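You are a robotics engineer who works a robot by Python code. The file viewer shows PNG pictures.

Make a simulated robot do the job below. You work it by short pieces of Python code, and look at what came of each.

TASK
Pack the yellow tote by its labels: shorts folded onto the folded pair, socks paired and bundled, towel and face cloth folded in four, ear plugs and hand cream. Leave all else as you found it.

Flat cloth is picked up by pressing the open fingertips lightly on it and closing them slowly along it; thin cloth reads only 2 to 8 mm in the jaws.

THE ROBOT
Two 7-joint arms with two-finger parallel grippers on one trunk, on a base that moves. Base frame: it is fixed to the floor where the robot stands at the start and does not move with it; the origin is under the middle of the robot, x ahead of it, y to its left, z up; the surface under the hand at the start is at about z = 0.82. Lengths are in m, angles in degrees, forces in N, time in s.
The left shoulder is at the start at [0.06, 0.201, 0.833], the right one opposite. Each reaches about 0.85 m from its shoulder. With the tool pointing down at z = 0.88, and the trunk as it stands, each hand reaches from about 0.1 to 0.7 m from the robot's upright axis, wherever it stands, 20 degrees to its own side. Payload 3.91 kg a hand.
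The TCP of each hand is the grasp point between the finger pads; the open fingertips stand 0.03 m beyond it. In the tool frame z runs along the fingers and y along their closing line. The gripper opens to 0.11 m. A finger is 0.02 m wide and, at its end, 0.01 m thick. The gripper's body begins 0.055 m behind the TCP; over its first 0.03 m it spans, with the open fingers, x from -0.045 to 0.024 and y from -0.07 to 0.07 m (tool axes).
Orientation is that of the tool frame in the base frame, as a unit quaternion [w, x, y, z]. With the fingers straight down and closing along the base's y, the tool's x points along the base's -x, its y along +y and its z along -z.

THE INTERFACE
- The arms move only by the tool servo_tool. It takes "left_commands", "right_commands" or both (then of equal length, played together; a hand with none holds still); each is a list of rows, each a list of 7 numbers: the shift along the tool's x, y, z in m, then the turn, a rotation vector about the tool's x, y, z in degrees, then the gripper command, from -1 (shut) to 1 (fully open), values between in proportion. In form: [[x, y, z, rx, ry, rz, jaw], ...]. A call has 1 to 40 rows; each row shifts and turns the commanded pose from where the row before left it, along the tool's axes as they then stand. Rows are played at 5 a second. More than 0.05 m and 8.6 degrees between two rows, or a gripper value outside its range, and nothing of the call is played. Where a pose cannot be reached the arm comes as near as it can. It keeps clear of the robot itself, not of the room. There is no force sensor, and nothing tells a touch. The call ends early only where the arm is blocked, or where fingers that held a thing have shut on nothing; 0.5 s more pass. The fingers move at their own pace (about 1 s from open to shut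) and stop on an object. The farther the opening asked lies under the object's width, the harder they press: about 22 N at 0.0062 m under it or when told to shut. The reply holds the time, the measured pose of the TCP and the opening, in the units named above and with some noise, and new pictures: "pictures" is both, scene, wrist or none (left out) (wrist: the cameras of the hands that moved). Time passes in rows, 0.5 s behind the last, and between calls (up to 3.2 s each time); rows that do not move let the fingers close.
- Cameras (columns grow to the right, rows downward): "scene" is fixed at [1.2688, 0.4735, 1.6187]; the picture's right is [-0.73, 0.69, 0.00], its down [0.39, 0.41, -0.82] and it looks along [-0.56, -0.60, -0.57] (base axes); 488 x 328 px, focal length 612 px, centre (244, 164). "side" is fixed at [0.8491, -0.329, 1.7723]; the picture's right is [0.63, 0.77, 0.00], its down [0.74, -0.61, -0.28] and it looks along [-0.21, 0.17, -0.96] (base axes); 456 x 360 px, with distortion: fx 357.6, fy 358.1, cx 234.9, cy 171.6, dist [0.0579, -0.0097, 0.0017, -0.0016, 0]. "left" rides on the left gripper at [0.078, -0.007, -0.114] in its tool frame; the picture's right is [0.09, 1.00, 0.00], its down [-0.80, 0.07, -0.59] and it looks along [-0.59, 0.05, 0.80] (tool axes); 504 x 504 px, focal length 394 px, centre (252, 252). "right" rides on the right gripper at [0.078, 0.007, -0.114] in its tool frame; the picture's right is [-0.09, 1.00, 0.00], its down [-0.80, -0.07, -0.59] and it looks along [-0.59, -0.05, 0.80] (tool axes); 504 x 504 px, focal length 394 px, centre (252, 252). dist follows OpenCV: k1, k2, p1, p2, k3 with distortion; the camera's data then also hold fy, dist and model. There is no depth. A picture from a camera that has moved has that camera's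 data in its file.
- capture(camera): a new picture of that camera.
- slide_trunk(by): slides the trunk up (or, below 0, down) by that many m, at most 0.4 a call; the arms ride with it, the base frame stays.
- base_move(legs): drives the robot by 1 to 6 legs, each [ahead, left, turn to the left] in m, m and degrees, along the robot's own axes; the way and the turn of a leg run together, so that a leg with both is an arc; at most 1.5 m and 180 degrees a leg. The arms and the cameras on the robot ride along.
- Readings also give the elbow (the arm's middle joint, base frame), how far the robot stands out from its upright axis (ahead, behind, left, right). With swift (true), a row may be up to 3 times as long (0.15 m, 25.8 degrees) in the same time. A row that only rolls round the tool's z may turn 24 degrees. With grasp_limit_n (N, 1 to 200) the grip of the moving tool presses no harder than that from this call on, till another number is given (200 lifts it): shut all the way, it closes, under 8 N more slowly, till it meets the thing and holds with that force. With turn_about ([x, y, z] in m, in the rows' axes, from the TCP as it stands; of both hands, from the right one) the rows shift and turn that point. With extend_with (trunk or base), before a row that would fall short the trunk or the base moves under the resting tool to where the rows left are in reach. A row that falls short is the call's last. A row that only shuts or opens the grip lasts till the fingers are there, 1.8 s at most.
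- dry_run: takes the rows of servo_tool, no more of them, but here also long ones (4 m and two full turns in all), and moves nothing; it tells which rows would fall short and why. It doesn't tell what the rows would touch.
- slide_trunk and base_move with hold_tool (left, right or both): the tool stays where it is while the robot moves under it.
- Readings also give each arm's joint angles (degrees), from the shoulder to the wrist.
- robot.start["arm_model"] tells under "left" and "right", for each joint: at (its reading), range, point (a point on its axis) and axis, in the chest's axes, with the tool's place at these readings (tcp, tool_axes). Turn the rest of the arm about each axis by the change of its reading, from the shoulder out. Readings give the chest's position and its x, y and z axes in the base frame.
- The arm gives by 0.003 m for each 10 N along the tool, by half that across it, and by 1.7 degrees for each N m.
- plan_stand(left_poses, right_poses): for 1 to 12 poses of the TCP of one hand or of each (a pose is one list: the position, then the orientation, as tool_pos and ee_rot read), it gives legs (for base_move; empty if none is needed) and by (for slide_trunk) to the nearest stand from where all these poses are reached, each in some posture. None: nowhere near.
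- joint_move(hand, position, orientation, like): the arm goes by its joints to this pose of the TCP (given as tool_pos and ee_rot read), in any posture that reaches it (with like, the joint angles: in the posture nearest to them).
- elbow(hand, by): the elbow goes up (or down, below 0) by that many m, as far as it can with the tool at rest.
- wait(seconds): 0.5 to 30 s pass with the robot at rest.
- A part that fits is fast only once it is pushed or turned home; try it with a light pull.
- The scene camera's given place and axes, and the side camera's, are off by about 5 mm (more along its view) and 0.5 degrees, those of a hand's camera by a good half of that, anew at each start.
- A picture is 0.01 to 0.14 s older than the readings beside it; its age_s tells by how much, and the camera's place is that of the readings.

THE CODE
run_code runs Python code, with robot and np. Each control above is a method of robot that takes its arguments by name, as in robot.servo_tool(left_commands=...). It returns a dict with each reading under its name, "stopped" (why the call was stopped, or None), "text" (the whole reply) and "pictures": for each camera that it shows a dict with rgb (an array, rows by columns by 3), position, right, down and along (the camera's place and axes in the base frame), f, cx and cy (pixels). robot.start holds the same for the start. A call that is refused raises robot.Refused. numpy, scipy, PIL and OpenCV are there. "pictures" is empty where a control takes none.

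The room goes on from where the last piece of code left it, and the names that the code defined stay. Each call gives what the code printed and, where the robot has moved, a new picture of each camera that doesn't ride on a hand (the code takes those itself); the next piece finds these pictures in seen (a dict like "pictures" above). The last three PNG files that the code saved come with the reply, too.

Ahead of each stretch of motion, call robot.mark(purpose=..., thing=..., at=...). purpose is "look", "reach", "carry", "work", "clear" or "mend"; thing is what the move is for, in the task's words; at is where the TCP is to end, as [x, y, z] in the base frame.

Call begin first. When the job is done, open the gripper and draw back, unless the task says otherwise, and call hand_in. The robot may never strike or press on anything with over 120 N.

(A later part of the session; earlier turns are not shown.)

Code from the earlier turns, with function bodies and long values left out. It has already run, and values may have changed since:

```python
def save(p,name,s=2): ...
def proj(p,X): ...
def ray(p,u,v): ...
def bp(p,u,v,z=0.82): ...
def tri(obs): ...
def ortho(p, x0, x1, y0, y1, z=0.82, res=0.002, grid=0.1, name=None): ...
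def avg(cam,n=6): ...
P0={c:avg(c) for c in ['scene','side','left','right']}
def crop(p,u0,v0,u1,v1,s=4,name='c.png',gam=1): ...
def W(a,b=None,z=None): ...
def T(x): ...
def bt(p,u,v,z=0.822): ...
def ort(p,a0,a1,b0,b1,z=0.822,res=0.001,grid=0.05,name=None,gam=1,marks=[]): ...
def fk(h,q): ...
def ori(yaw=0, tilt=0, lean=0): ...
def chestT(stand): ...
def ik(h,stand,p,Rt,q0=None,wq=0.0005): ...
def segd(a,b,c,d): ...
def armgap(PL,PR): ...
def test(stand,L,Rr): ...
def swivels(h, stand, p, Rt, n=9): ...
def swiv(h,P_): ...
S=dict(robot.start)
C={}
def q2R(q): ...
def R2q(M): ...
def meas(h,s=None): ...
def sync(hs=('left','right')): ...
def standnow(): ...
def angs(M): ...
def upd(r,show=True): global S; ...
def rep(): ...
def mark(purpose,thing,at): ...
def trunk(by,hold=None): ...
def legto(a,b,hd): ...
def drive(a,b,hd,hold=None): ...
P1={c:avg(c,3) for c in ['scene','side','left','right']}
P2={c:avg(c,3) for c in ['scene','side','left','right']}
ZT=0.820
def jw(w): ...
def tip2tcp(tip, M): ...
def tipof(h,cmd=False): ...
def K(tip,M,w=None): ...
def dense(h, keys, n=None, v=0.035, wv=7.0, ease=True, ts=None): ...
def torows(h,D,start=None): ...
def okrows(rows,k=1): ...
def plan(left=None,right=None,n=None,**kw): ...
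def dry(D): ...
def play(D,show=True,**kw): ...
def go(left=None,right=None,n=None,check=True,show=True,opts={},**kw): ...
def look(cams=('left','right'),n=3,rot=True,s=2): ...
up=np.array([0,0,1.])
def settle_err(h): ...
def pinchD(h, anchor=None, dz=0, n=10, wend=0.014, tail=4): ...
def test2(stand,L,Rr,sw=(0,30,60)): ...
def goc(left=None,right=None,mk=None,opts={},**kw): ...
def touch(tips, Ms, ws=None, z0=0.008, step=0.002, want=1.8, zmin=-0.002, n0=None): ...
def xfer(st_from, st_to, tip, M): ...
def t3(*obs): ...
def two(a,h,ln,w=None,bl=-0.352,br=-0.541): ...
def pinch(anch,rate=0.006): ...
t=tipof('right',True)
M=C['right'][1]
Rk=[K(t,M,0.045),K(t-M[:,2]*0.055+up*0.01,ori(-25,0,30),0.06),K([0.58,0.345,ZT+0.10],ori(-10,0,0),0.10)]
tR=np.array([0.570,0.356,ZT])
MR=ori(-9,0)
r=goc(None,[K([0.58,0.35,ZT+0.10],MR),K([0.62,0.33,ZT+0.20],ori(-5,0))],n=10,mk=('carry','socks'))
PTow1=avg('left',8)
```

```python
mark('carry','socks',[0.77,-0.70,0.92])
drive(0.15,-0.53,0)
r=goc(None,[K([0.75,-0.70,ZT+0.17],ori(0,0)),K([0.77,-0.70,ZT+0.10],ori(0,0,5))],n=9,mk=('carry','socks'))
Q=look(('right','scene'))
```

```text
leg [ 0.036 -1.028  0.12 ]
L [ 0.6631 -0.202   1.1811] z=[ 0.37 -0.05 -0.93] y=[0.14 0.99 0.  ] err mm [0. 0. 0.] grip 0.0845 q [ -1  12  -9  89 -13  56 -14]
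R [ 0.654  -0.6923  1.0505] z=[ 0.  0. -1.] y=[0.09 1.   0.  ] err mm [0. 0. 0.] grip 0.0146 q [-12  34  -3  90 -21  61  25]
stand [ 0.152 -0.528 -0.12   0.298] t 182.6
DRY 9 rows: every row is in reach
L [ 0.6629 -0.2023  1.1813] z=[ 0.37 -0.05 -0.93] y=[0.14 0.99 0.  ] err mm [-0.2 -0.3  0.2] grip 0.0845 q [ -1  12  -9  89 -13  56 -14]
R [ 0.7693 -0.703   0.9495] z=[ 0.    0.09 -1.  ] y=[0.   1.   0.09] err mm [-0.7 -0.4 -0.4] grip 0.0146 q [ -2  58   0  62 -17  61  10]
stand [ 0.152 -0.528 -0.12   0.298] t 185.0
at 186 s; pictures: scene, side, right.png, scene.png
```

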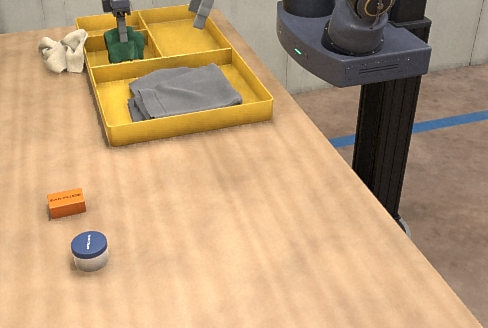

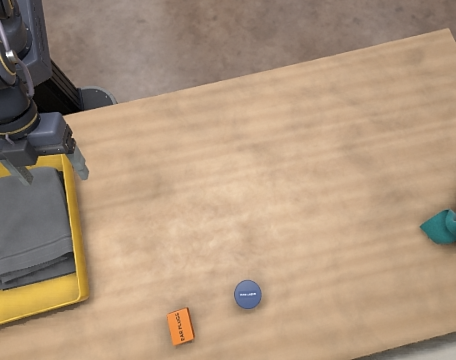

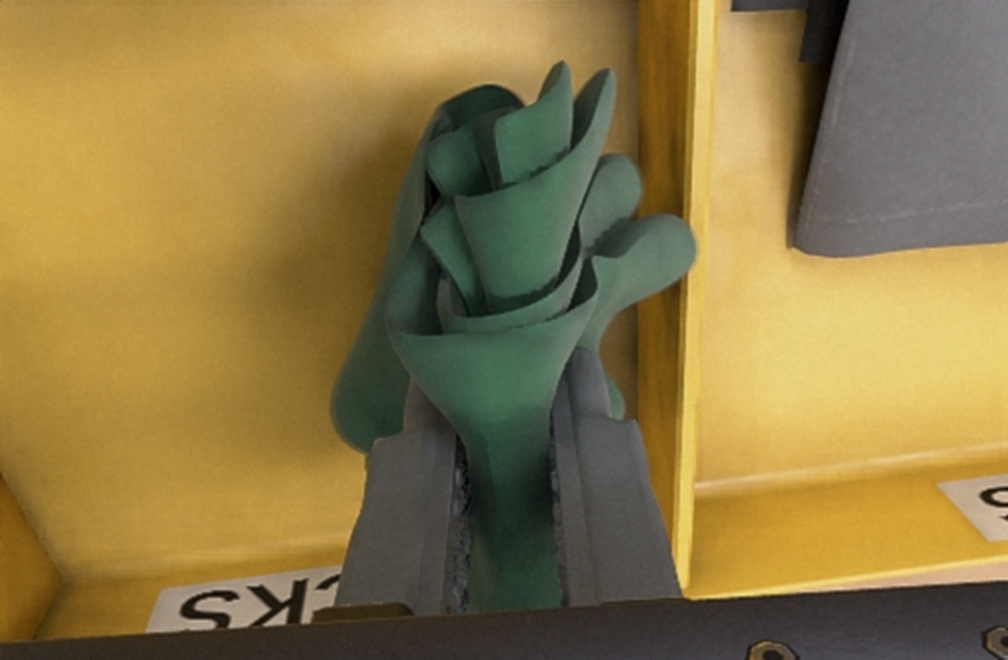

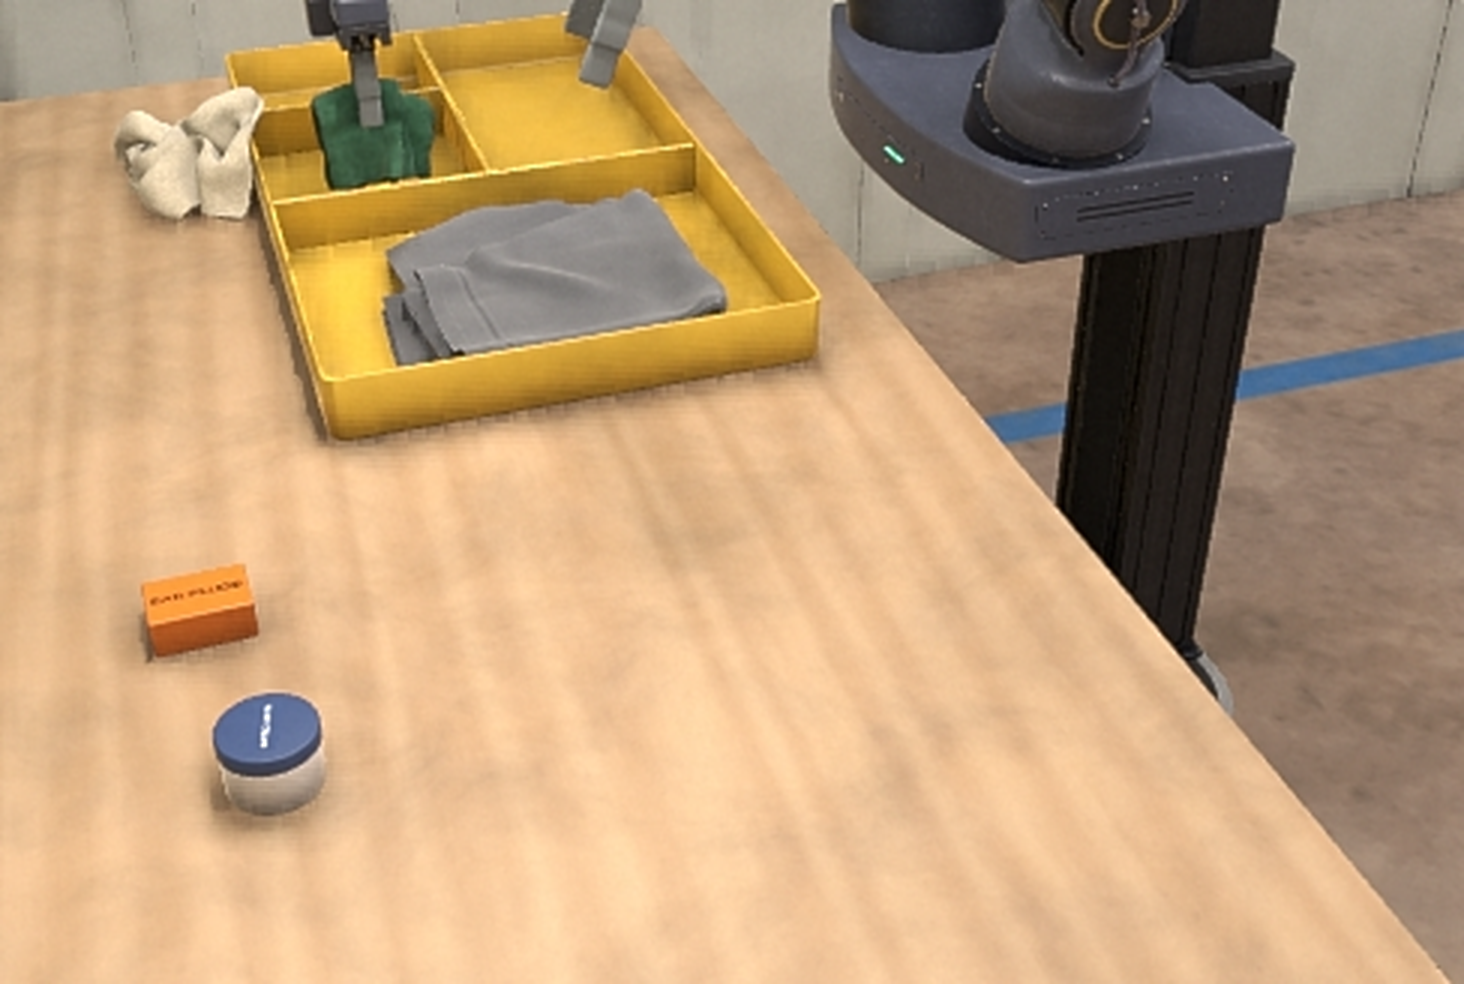

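```python
Rk=[K([0.772,-0.703,ZT+0.068],ori(0,0,16)),K([0.772,-0.74,ZT+0.056],ori(0,0,28)),K([0.772,-0.775,ZT+0.04],ori(0,0,36))]
r=goc(None,Rk,n=11,mk=('carry','socks'))
Q=look(('right','scene'))
```

```text
DRY 11 rows: every row is in reach
L [ 0.6631 -0.2028  1.1814] z=[ 0.37 -0.05 -0.93] y=[0.14 0.99 0.  ] err mm [-0.  -0.9  0.3] grip 0.0845 q [ -1  12  -9  89 -13  56 -14]
R [ 0.7722 -0.7935  0.8844] z=[-0.    0.59 -0.81] y=[-0.    0.81  0.59] err mm [ 0.2 -0.9  0.1] grip 0.0143 q [ 26  70  17  47  -1  70 -19]
stand [ 0.152 -0.528 -0.12   0.298] t 188.3
at 188 s; pictures: scene, side, right.png, scene.png
```

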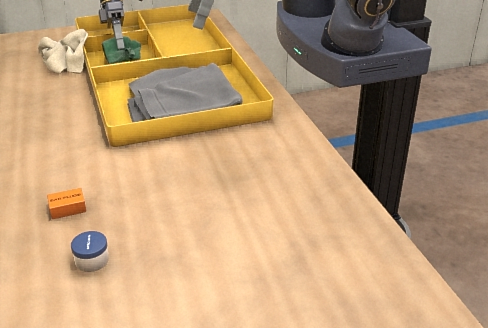

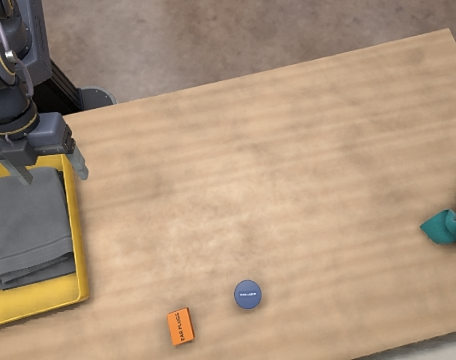

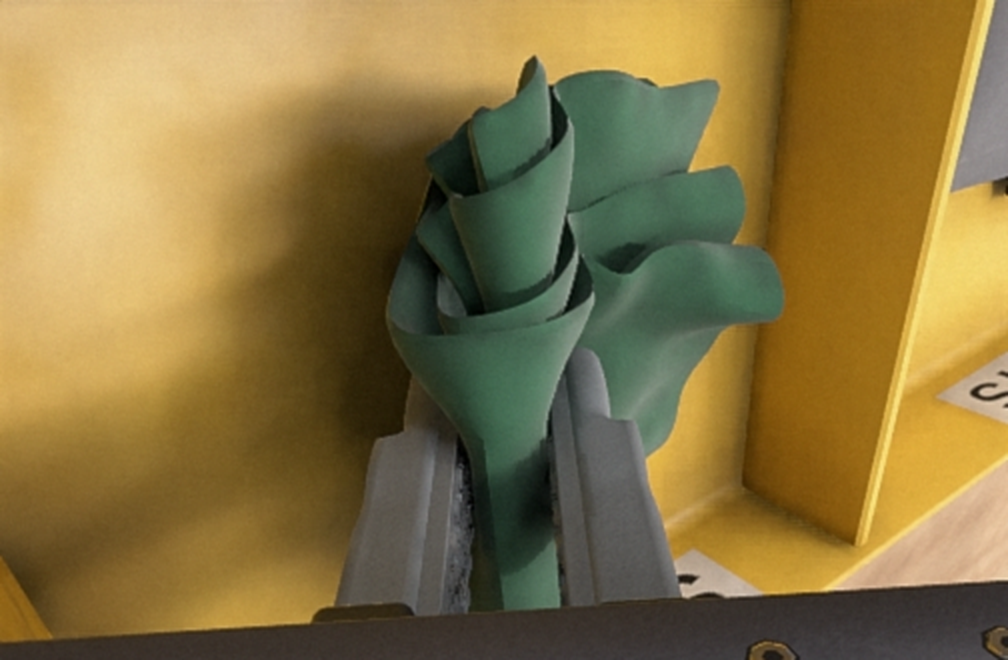

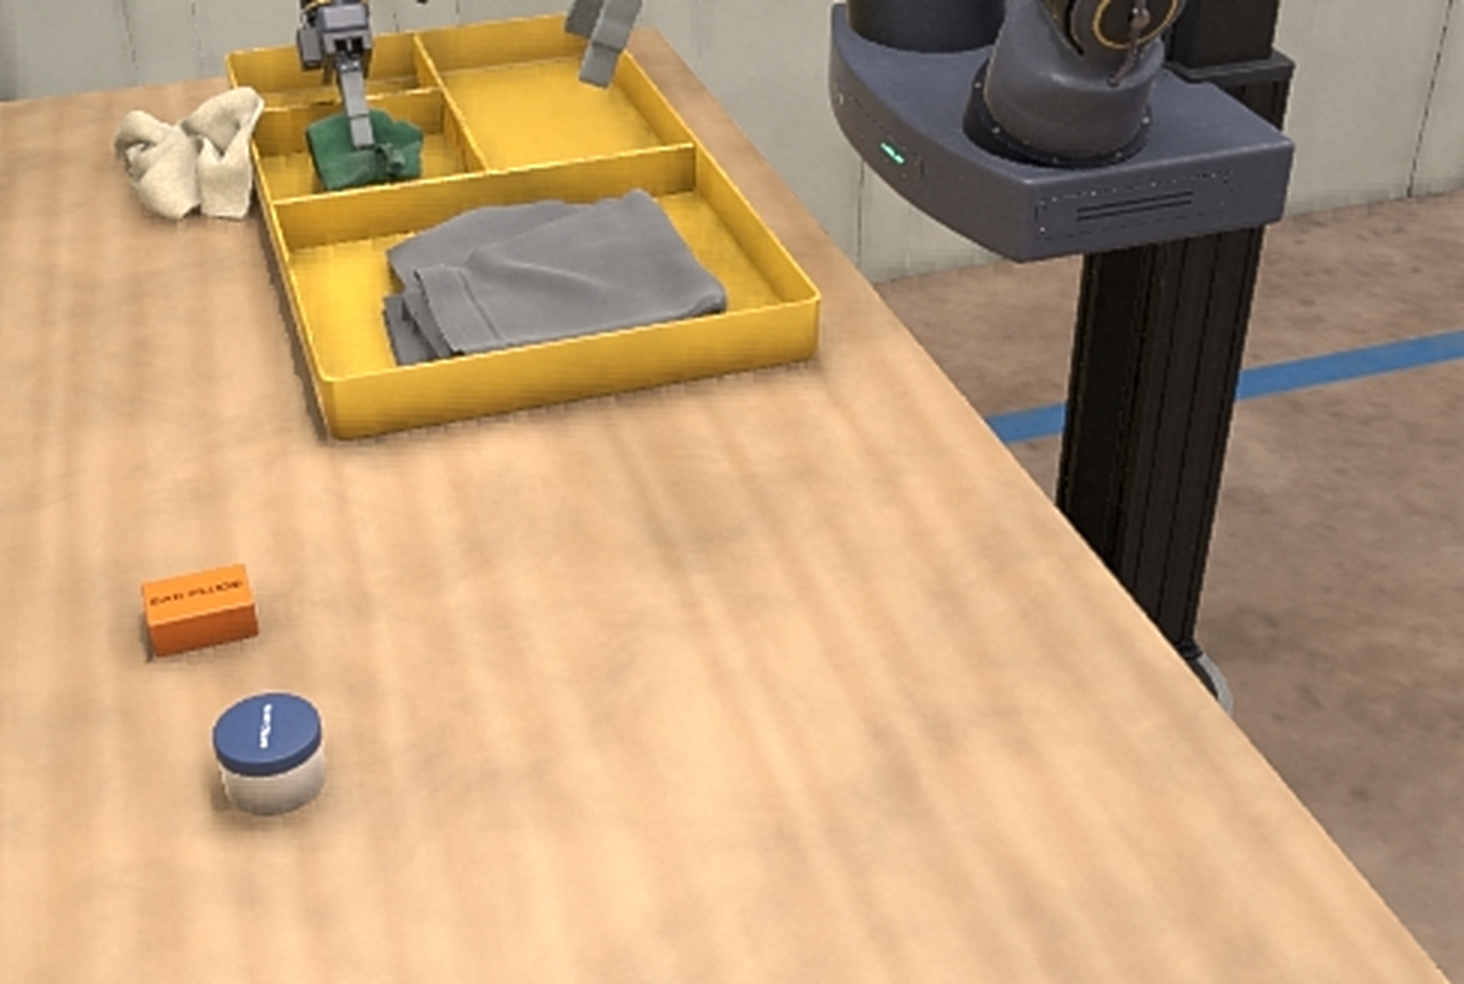

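```python
t=tipof('right',True); M=C['right'][1]
Rk=[K(t,M,0.045),K(t-M[:,2]*0.06,ori(0,0,33),0.055),K([0.745,-0.78,ZT+0.22],ori(0,8,0),0.08)]
r=goc(None,Rk,n=15,ts=[0.25,0.52,1],mk=('clear','socks'))
Q=look(('right','scene'))
PF1=Q['right']
```

```text
DRY 15 rows: every row is in reach
L [ 0.6631 -0.2024  1.1813] z=[ 0.37 -0.05 -0.93] y=[0.14 0.99 0.  ] err mm [-0.  -0.4  0.2] grip 0.0845 q [ -1  12  -9  89 -13  56 -14]
R [ 0.7407 -0.7807  1.0712] z=[ 0.14 -0.   -0.99] y=[-0.  1. -0.] err mm [-0.1 -0.7  0.1] grip 0.0796 q [  0  38   1  73 -23  62   8]
stand [ 0.152 -0.528 -0.12   0.298] t 192.0
at 192 s; pictures: scene, side, right.png, scene.png
```

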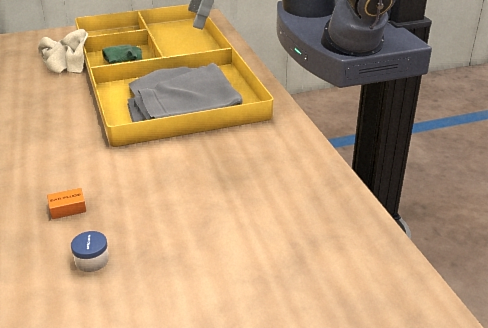

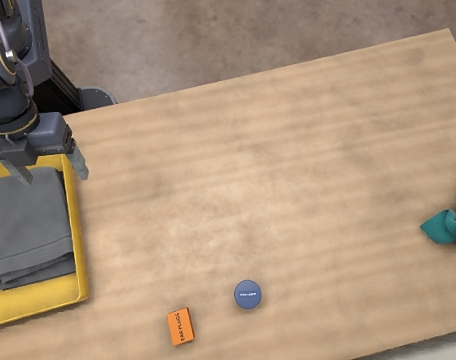

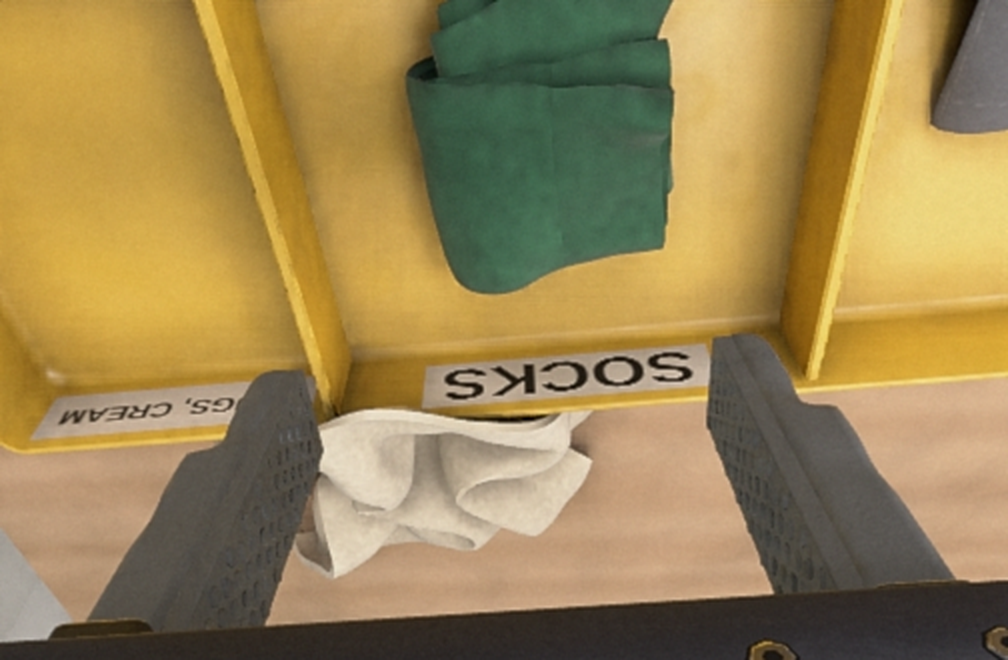

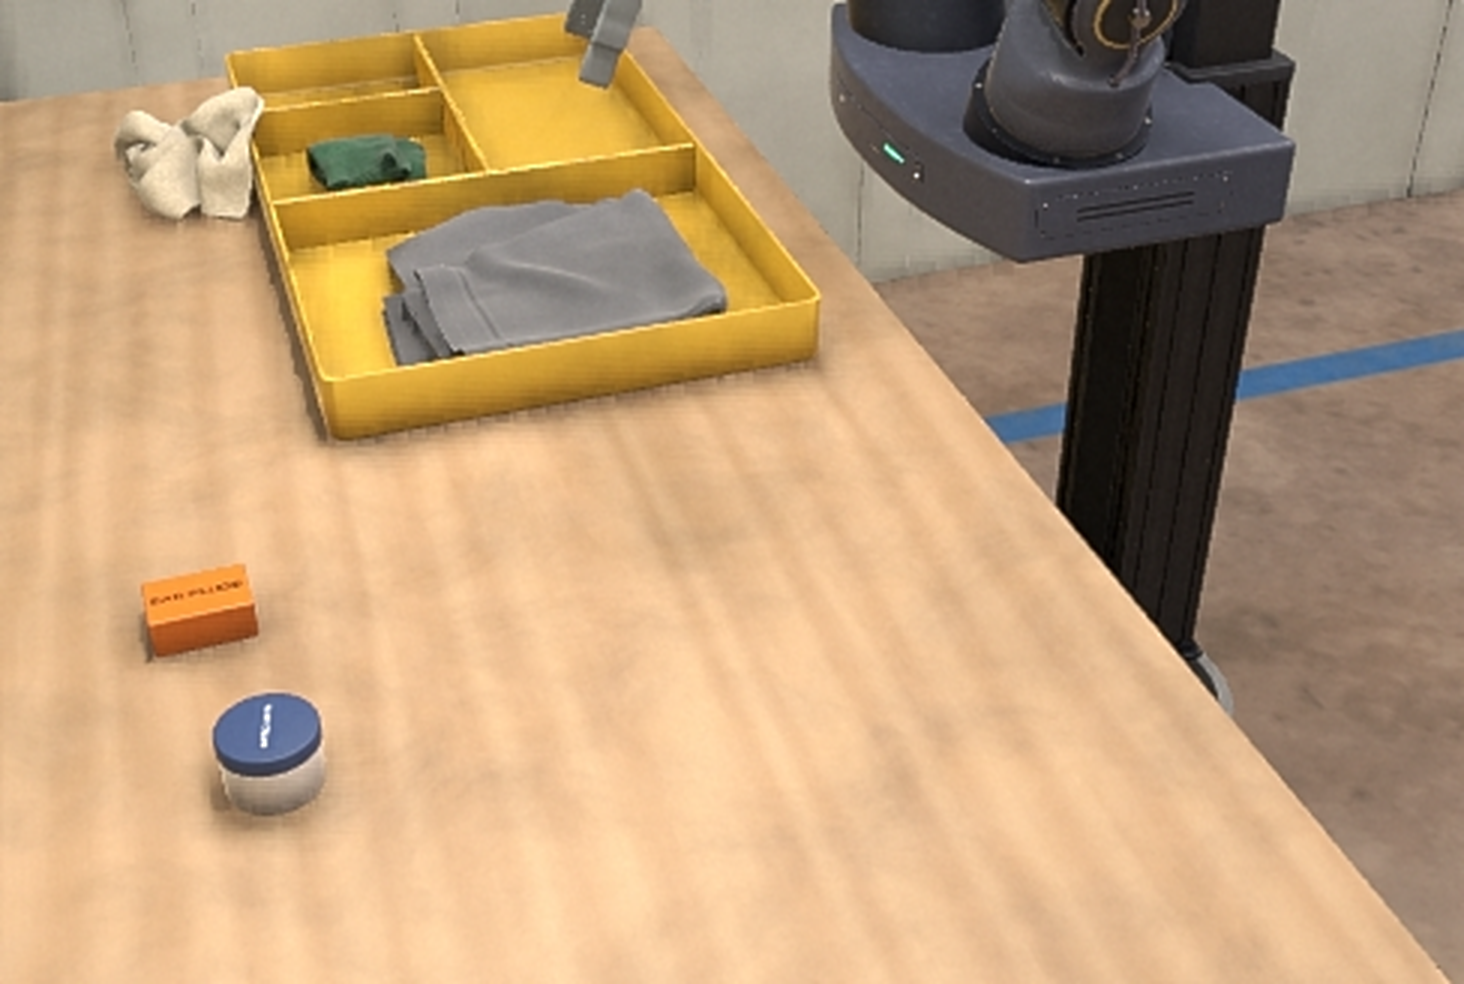

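```python
crop(P1['side'],100,0,250,115,7,'c.png',0.6)
for z in(0.1,0.2,0.3):
    print(z,[bp(P1['side'],u,v,z)[:2].round(3) for u,v in[(117,85),(122,70),(128,62),(185,33),(195,38),(232,78),(123,100)]])
print('leg',T(bp(P0['left'],421,126,0)),T(bp(P1['left'],790/2,193/2,0)),T(bp(P2['right'],88/2,332/2,0)))
print(S['stands out'])
```

```text
0.1 [array([-0.271, -0.202]), array([-0.327, -0.133]), array([-0.347, -0.081]), array([-0.301,  0.26 ]), array([-0.242,  0.283]), array([0.071, 0.286]), array([-0.181, -0.227])]
0.2 [array([-0.204, -0.21 ]), array([-0.257, -0.144]), array([-0.275, -0.096]), array([-0.232,  0.225]), array([-0.177,  0.247]), array([0.118, 0.25 ]), array([-0.12 , -0.233])]
0.3 [array([-0.137, -0.218]), array([-0.186, -0.156]), array([-0.204, -0.111]), array([-0.163,  0.19 ]), array([-0.112,  0.21 ]), array([0.164, 0.213]), array([-0.058, -0.239])]
leg [0.4049 0.8295 0.    ] [0.3949 0.8344 0.    ] [ 0.4156 -1.0867  0.    ]
[0.63, 0.29, 0.39, 0.36]
at 192 s; pictures: c.png
```

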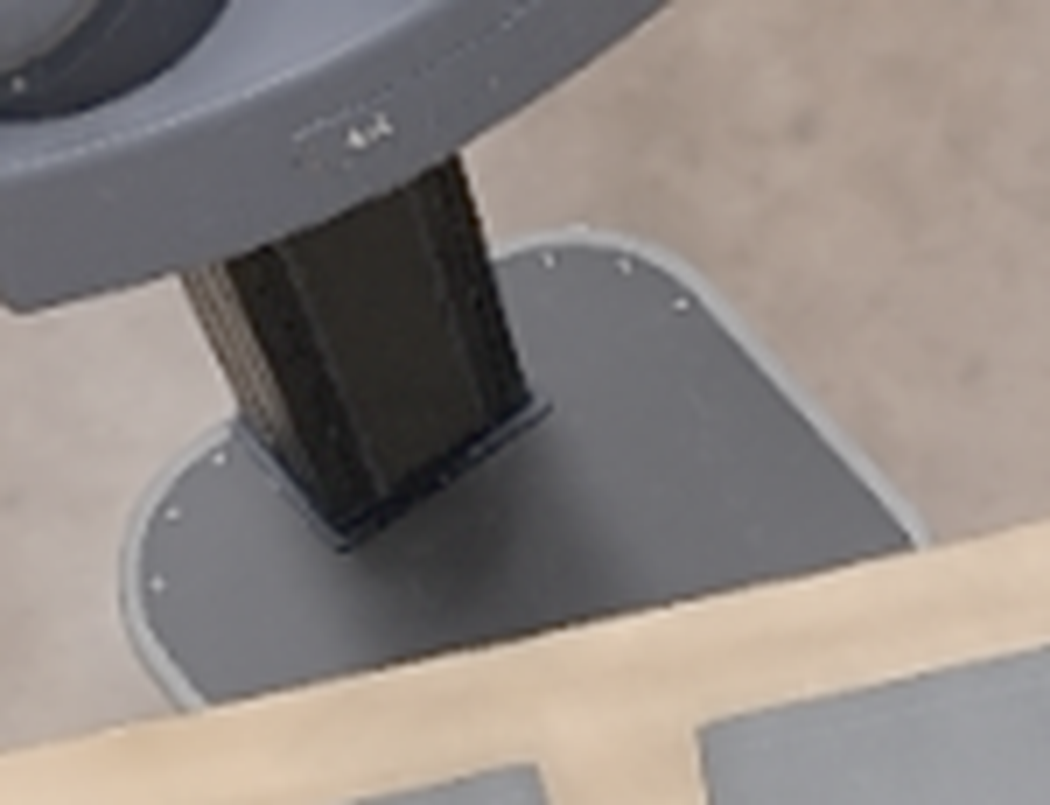

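```python
mark('reach','towel',[0.91,0.785,0.87])
drive(0.23,0.48,0)
PTow2=avg('left',8)
crop(PTow2,0,0,400,300,3.2,'c.png',0.7)
```

```text
leg [0.077 1.008 0.12 ]
L [0.7369 0.8049 1.1812] z=[ 0.37 -0.05 -0.93] y=[0.13 0.99 0.  ] err mm [0. 0. 0.] grip 0.0845 q [ -1  12  -9  89 -13  56 -14]
R [0.8179 0.227  1.0713] z=[ 0.14 -0.   -0.99] y=[-0.01  1.   -0.  ] err mm [0. 0. 0.] grip 0.0796 q [  0  38   1  73 -23  62   8]
stand [0.226 0.477 0.38  0.298] t 197.1
at 197 s; pictures: scene, side, c.png
```

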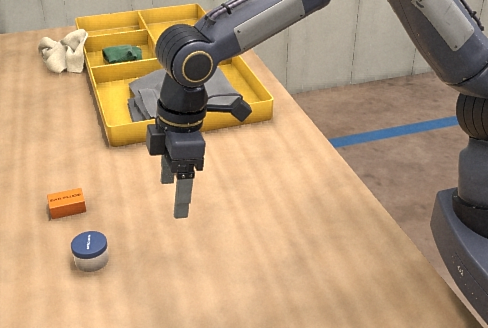

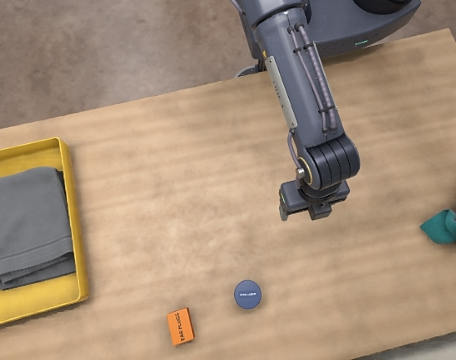

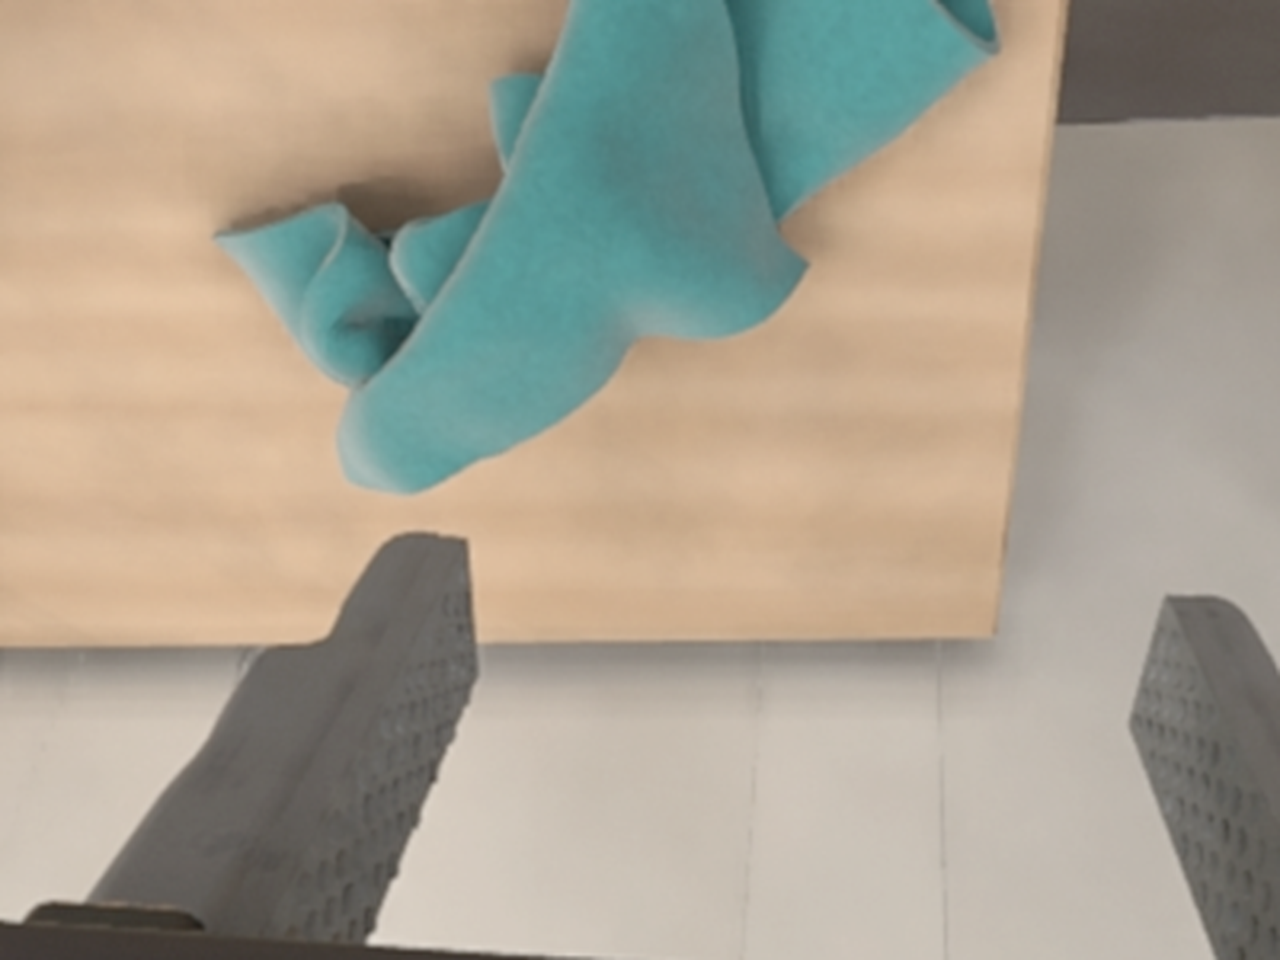

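```python
def c1(x,y): return (PTow1,70+x/5,35+y/5)
def c2(x,y): return (PTow2,x/3.2,y/3.2)
print('B');t3(c1(882,583),c2(808,264))
print('C');t3(c1(471,381),c2(491,77))
print('D');t3(c1(105,535),c2(215,236))
print('fold');t3(c1(1117,345),c2(999,48))
print('valley');t3(c1(660,685),c2(635,338))
print('table corner');t3((PTow1,599/2,468/2),c2(997,636))
```

```text
B
[0.9079 0.7876 0.85  ] [[-0.4, -0.1], [0.4, 0.1]]
C
[0.8402 0.6875 0.8455] [[-0.1, -0.0], [0.0, 0.0]]
D
[0.9069 0.559  0.8254] [[-0.1, -0.0], [0.0, 0.0]]
fold
[0.8407 0.8513 0.8375] [[-0.2, -0.0], [0.2, 0.0]]
valley
[0.9132 0.7269 0.882 ] [[-0.6, -0.0], [0.7, 0.0]]
table corner
[1.1476 0.8746 0.8273] [[0.3, 0.1], [-0.4, -0.1]]
at 197 s; pictures: none, as the robot has not moved
```

```python
gB=np.array([0.893,0.768,0.845]); MB=ori(42,15)
r=goc([K(gB-MB[:,2]*0.10,MB,0.085)],None,mk=('reach','towel'))
PTow3=avg('left',6)
crop(PTow3,0,0,504,330,2.6,'c.png',0.7)
print(proj(PTow3,W([0.9079,0.7876,0.85]))*2.6)
```

```text
DRY 9 rows: every row is in reach
L [0.8678 0.745  0.974 ] z=[ 0.19  0.17 -0.97] y=[-0.67  0.74  0.  ] err mm [-0.2 -0.5  0.8] grip 0.0845 q [-10  55 -23  66 -14  49  47]
R [0.8183 0.225  1.0708] z=[ 0.14 -0.   -0.99] y=[-0.01  1.   -0.  ] err mm [ 0.4 -2.  -0.5] grip 0.0796 q [  0  38   1  73 -23  62   8]
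stand [0.226 0.477 0.38  0.298] t 199.9
[[663.3926 401.214 ]]
at 200 s; pictures: scene, side, c.png
```

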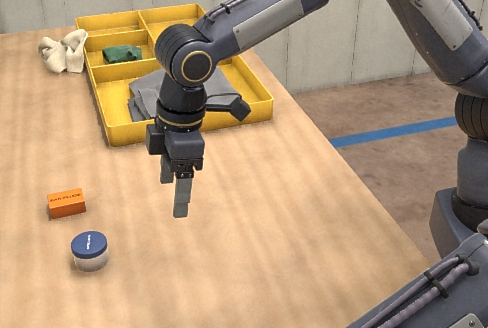

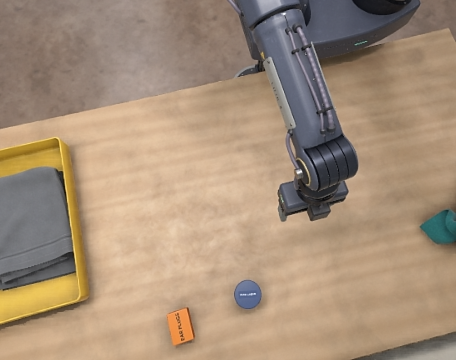

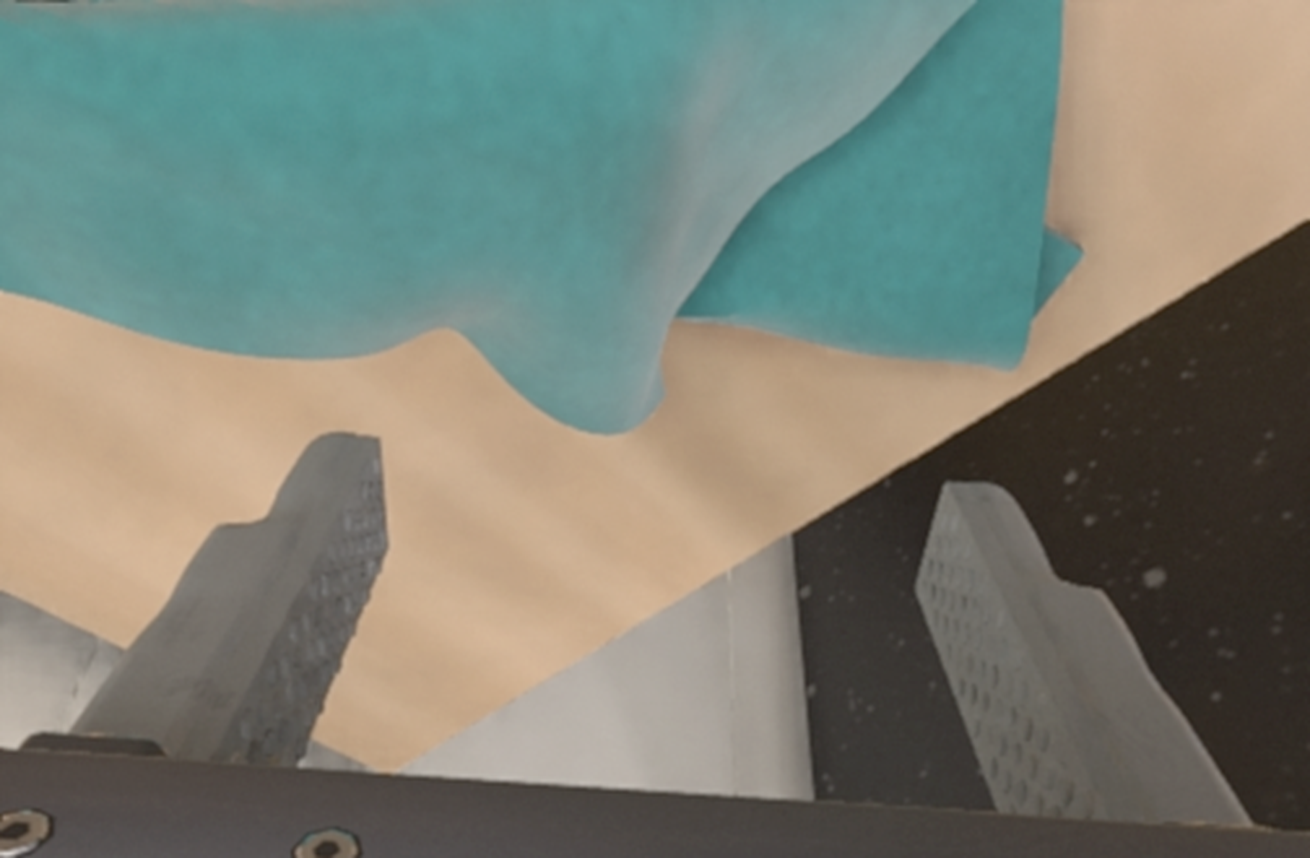

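```python
def c3(x,y): return (PTow3,x/2.6,y/2.6)
print('B');t3(c1(882,583),c2(808,264),c3(664,398))
print('flute');t3(c1(790,684),c2(735,334),c3(612,434))
print('valley');t3(c1(660,685),c2(635,338),c3(447,327))
# points of the short edge seen from view 1, checked in view 3
for z in(0.85,0.86,0.87,0.88):
    print(z,[ (bt(*c1(x,y),z)[:2].round(3),(proj(PTow3,bp(*c1(x,y),z))[0]*2.6).round()) for x,y in[(838,535),(795,420)]])
```

```text
B
[0.9078 0.7875 0.8497] [[-0.5, -0.2], [0.3, -0.1], [-0.2, 0.7]]
flute
[0.9017 0.7643 0.8926] [[-1.0, -0.3], [0.5, -1.9], [-1.8, 4.0]]
valley
[0.9116 0.727  0.883 ] [[-0.8, -0.3], [0.5, -0.6], [-0.7, 2.1]]
0.85 [(array([0.89 , 0.777]), array([689., 334.])), (array([0.851, 0.77 ]), array([801., 205.]))]
0.86 [(array([0.881, 0.779]), array([723., 340.])), (array([0.843, 0.771]), array([841., 209.]))]
0.87 [(array([0.872, 0.78 ]), array([760., 346.])), (array([0.835, 0.773]), array([885., 213.]))]
0.88 [(array([0.862, 0.781]), array([801., 353.])), (array([0.826, 0.774]), array([934., 217.]))]
at 200 s; pictures: none, as the robot has not moved
```

```python
gB=np.array([0.900,0.778,0.846]); MB=ori(20,15)
r=goc([K(gB-MB[:,2]*0.06,MB,0.058),K(gB,MB,0.058)],None,n=9,mk=('reach','towel'))
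Q=look(('left',))
```

```text
DRY 9 rows: every row is in reach
L [0.8934 0.7748 0.8776] z=[ 0.24  0.09 -0.97] y=[-0.34  0.94 -0.  ] err mm [ 0.7 -0.6  0. ] grip 0.0577 q [  3  65 -14  60 -16  39  22]
R [0.8183 0.2252 1.0708] z=[ 0.14 -0.   -0.99] y=[-0.01  1.   -0.  ] err mm [ 0.4 -1.8 -0.5] grip 0.0796 q [  0  38   1  73 -23  62   8]
stand [0.226 0.477 0.38  0.298] t 202.1
at 202 s; pictures: scene, side, left.png
```

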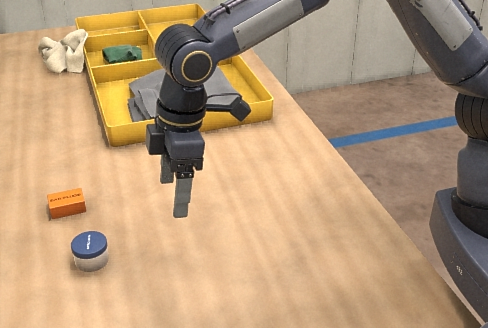

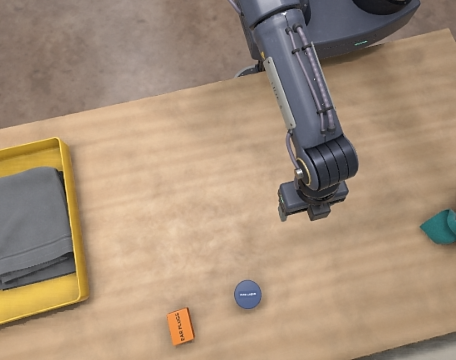

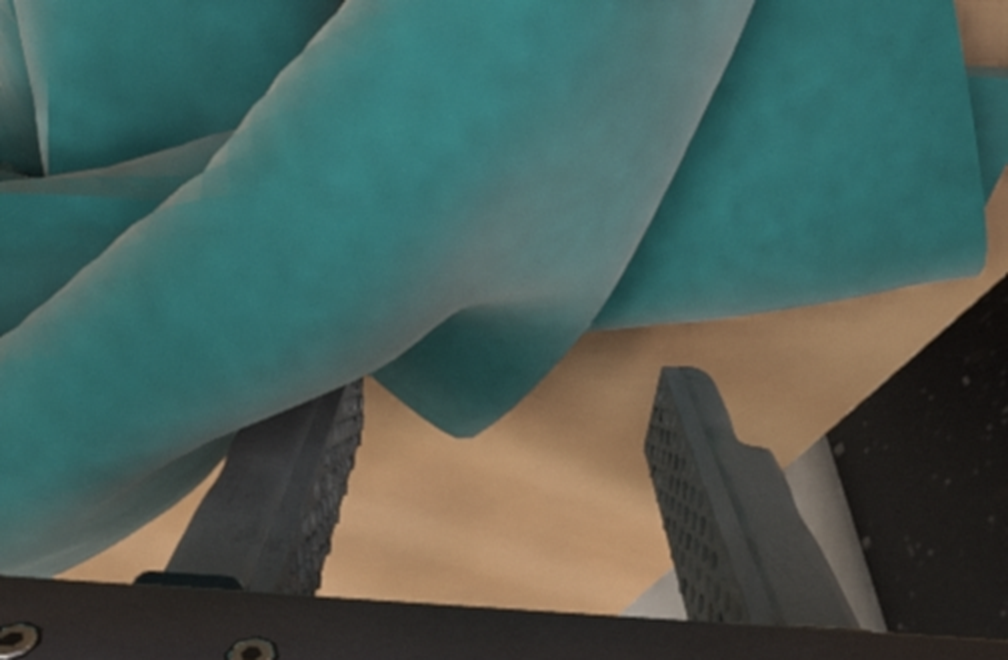

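```python
pinch({'left':[0,-1,0]},rate=0.009)
Q=look(('left',))
```

```text
L [0.902  0.7507 0.878 ] z=[ 0.24  0.09 -0.97] y=[-0.34  0.94  0.  ] err mm [ 0.4 -0.2  0.4] grip 0.0057 q [  0  66 -14  57 -16  41  24]
R [0.8183 0.2251 1.0708] z=[ 0.14 -0.   -0.99] y=[-0.01  1.   -0.  ] err mm [ 0.4 -1.9 -0.5] grip 0.0796 q [  0  38   1  73 -23  62   8]
stand [0.226 0.477 0.38  0.298] t 204.7
at 205 s; pictures: scene, side, left.png
```

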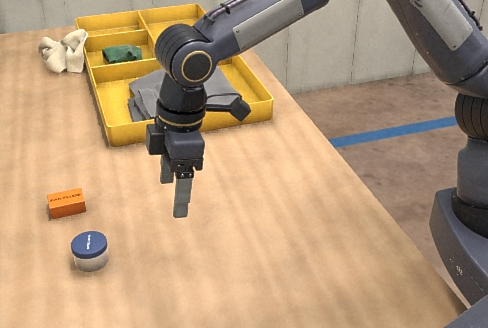

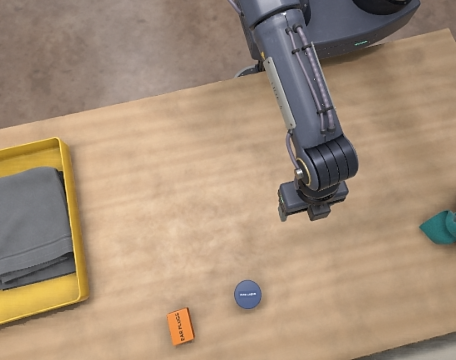

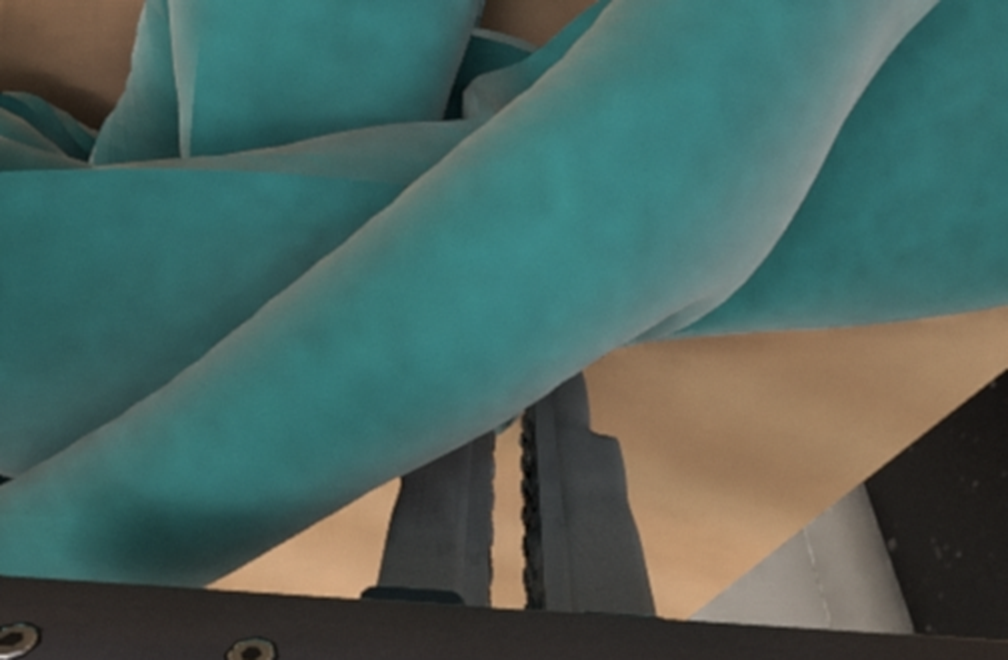

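```python
t=tipof('left',True)
r=goc([K(t+[-0.015,-0.01,0.08],MB),K(t+[-0.06,-0.04,0.2],ori(15,15))],None,n=11,mk=('carry','towel'))
Q=look(('left',))
```

```text
DRY 11 rows: every row is in reach
L [0.8418 0.711  1.0779] z=[ 0.25  0.07 -0.97] y=[-0.26  0.96  0.01] err mm [ 0.4 -0.6  0.3] grip 0.0057 q [-12  40 -15  72 -18  55  24]
R [0.8184 0.2249 1.0707] z=[ 0.14 -0.   -0.99] y=[-0.01  1.   -0.  ] err mm [ 0.5 -2.1 -0.6] grip 0.0796 q [  0  38   1  73 -23  62   8]
stand [0.226 0.477 0.38  0.298] t 207.2
at 208 s; pictures: scene, side, left.png
```

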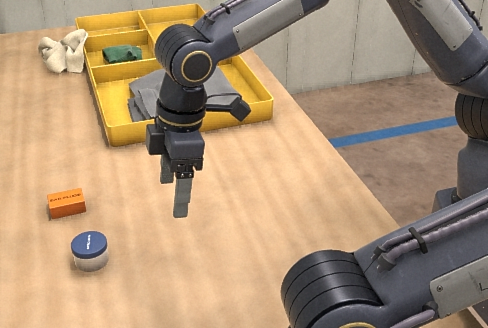

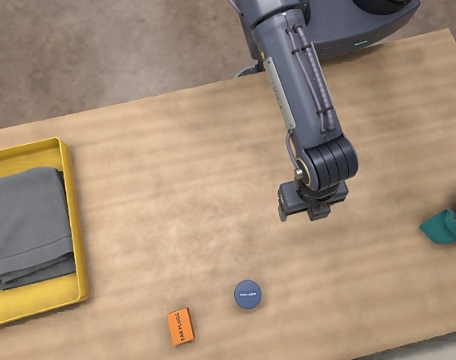

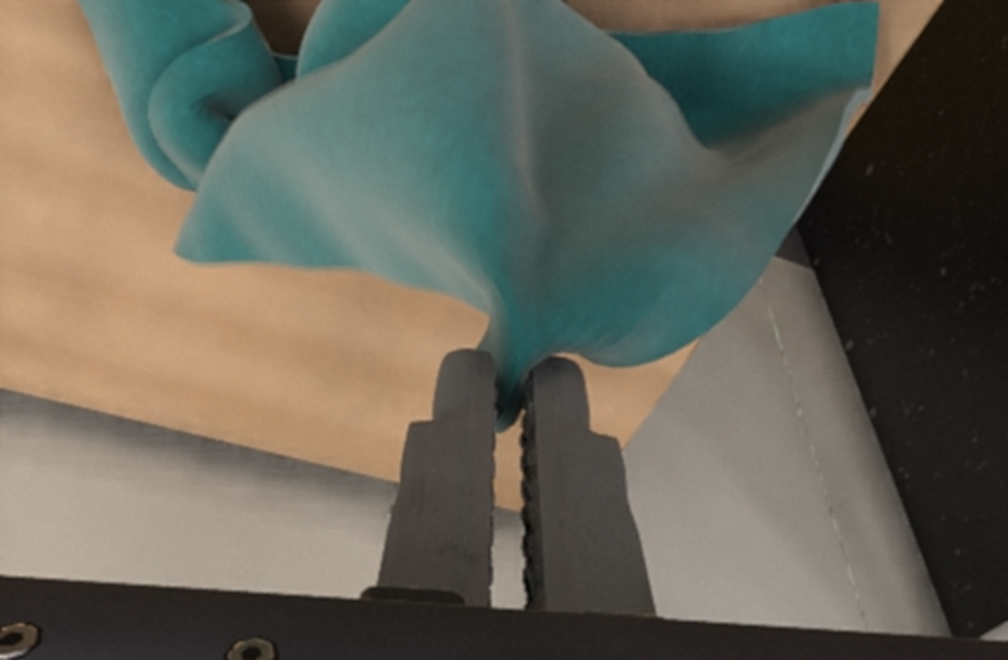

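```python
Lk=[K([0.78,0.62,ZT+0.42],ori(5,28)),K([0.70,0.47,ZT+0.62],ori(-5,48))]
Rk=[K([0.72,0.15,ZT+0.24],ori(40,22)),K([0.64,0.13,ZT+0.24],ori(80,42),0.07)]
test2(standnow(),Lk[-1][:2],Rk[-1][:2])
r=goc(Lk,Rk,n=22,mk=('carry','towel'))
if r: Q=look(('right','scene','side'))
```

```text
ext [0.567, 0.458] gap [(0, 0.153), (30, 0.153), (60, 0.153)] [-56.  20.  -2.  59. -44.  81.  40.] [  45.   20.    9.   90.   19.   77. -122.]
DRY 22 rows: every row is in reach
L [0.6777 0.4716 1.4668] z=[ 0.74 -0.06 -0.67] y=[0.09 1.   0.  ] err mm [-0.1 -0.3 -0.7] grip 0.0057 q [-58  19  -4  60 -44  80  39]
R [0.6369 0.1092 1.0883] z=[ 0.11  0.66 -0.74] y=[-0.98  0.17  0.  ] err mm [ 0.4 -1.1 -0.7] grip 0.0697 q [  54   21   23   91   14   76 -118]
stand [0.226 0.477 0.38  0.298] t 213.1
at 214 s; pictures: scene, side, right.png, scene.png, side.png
```

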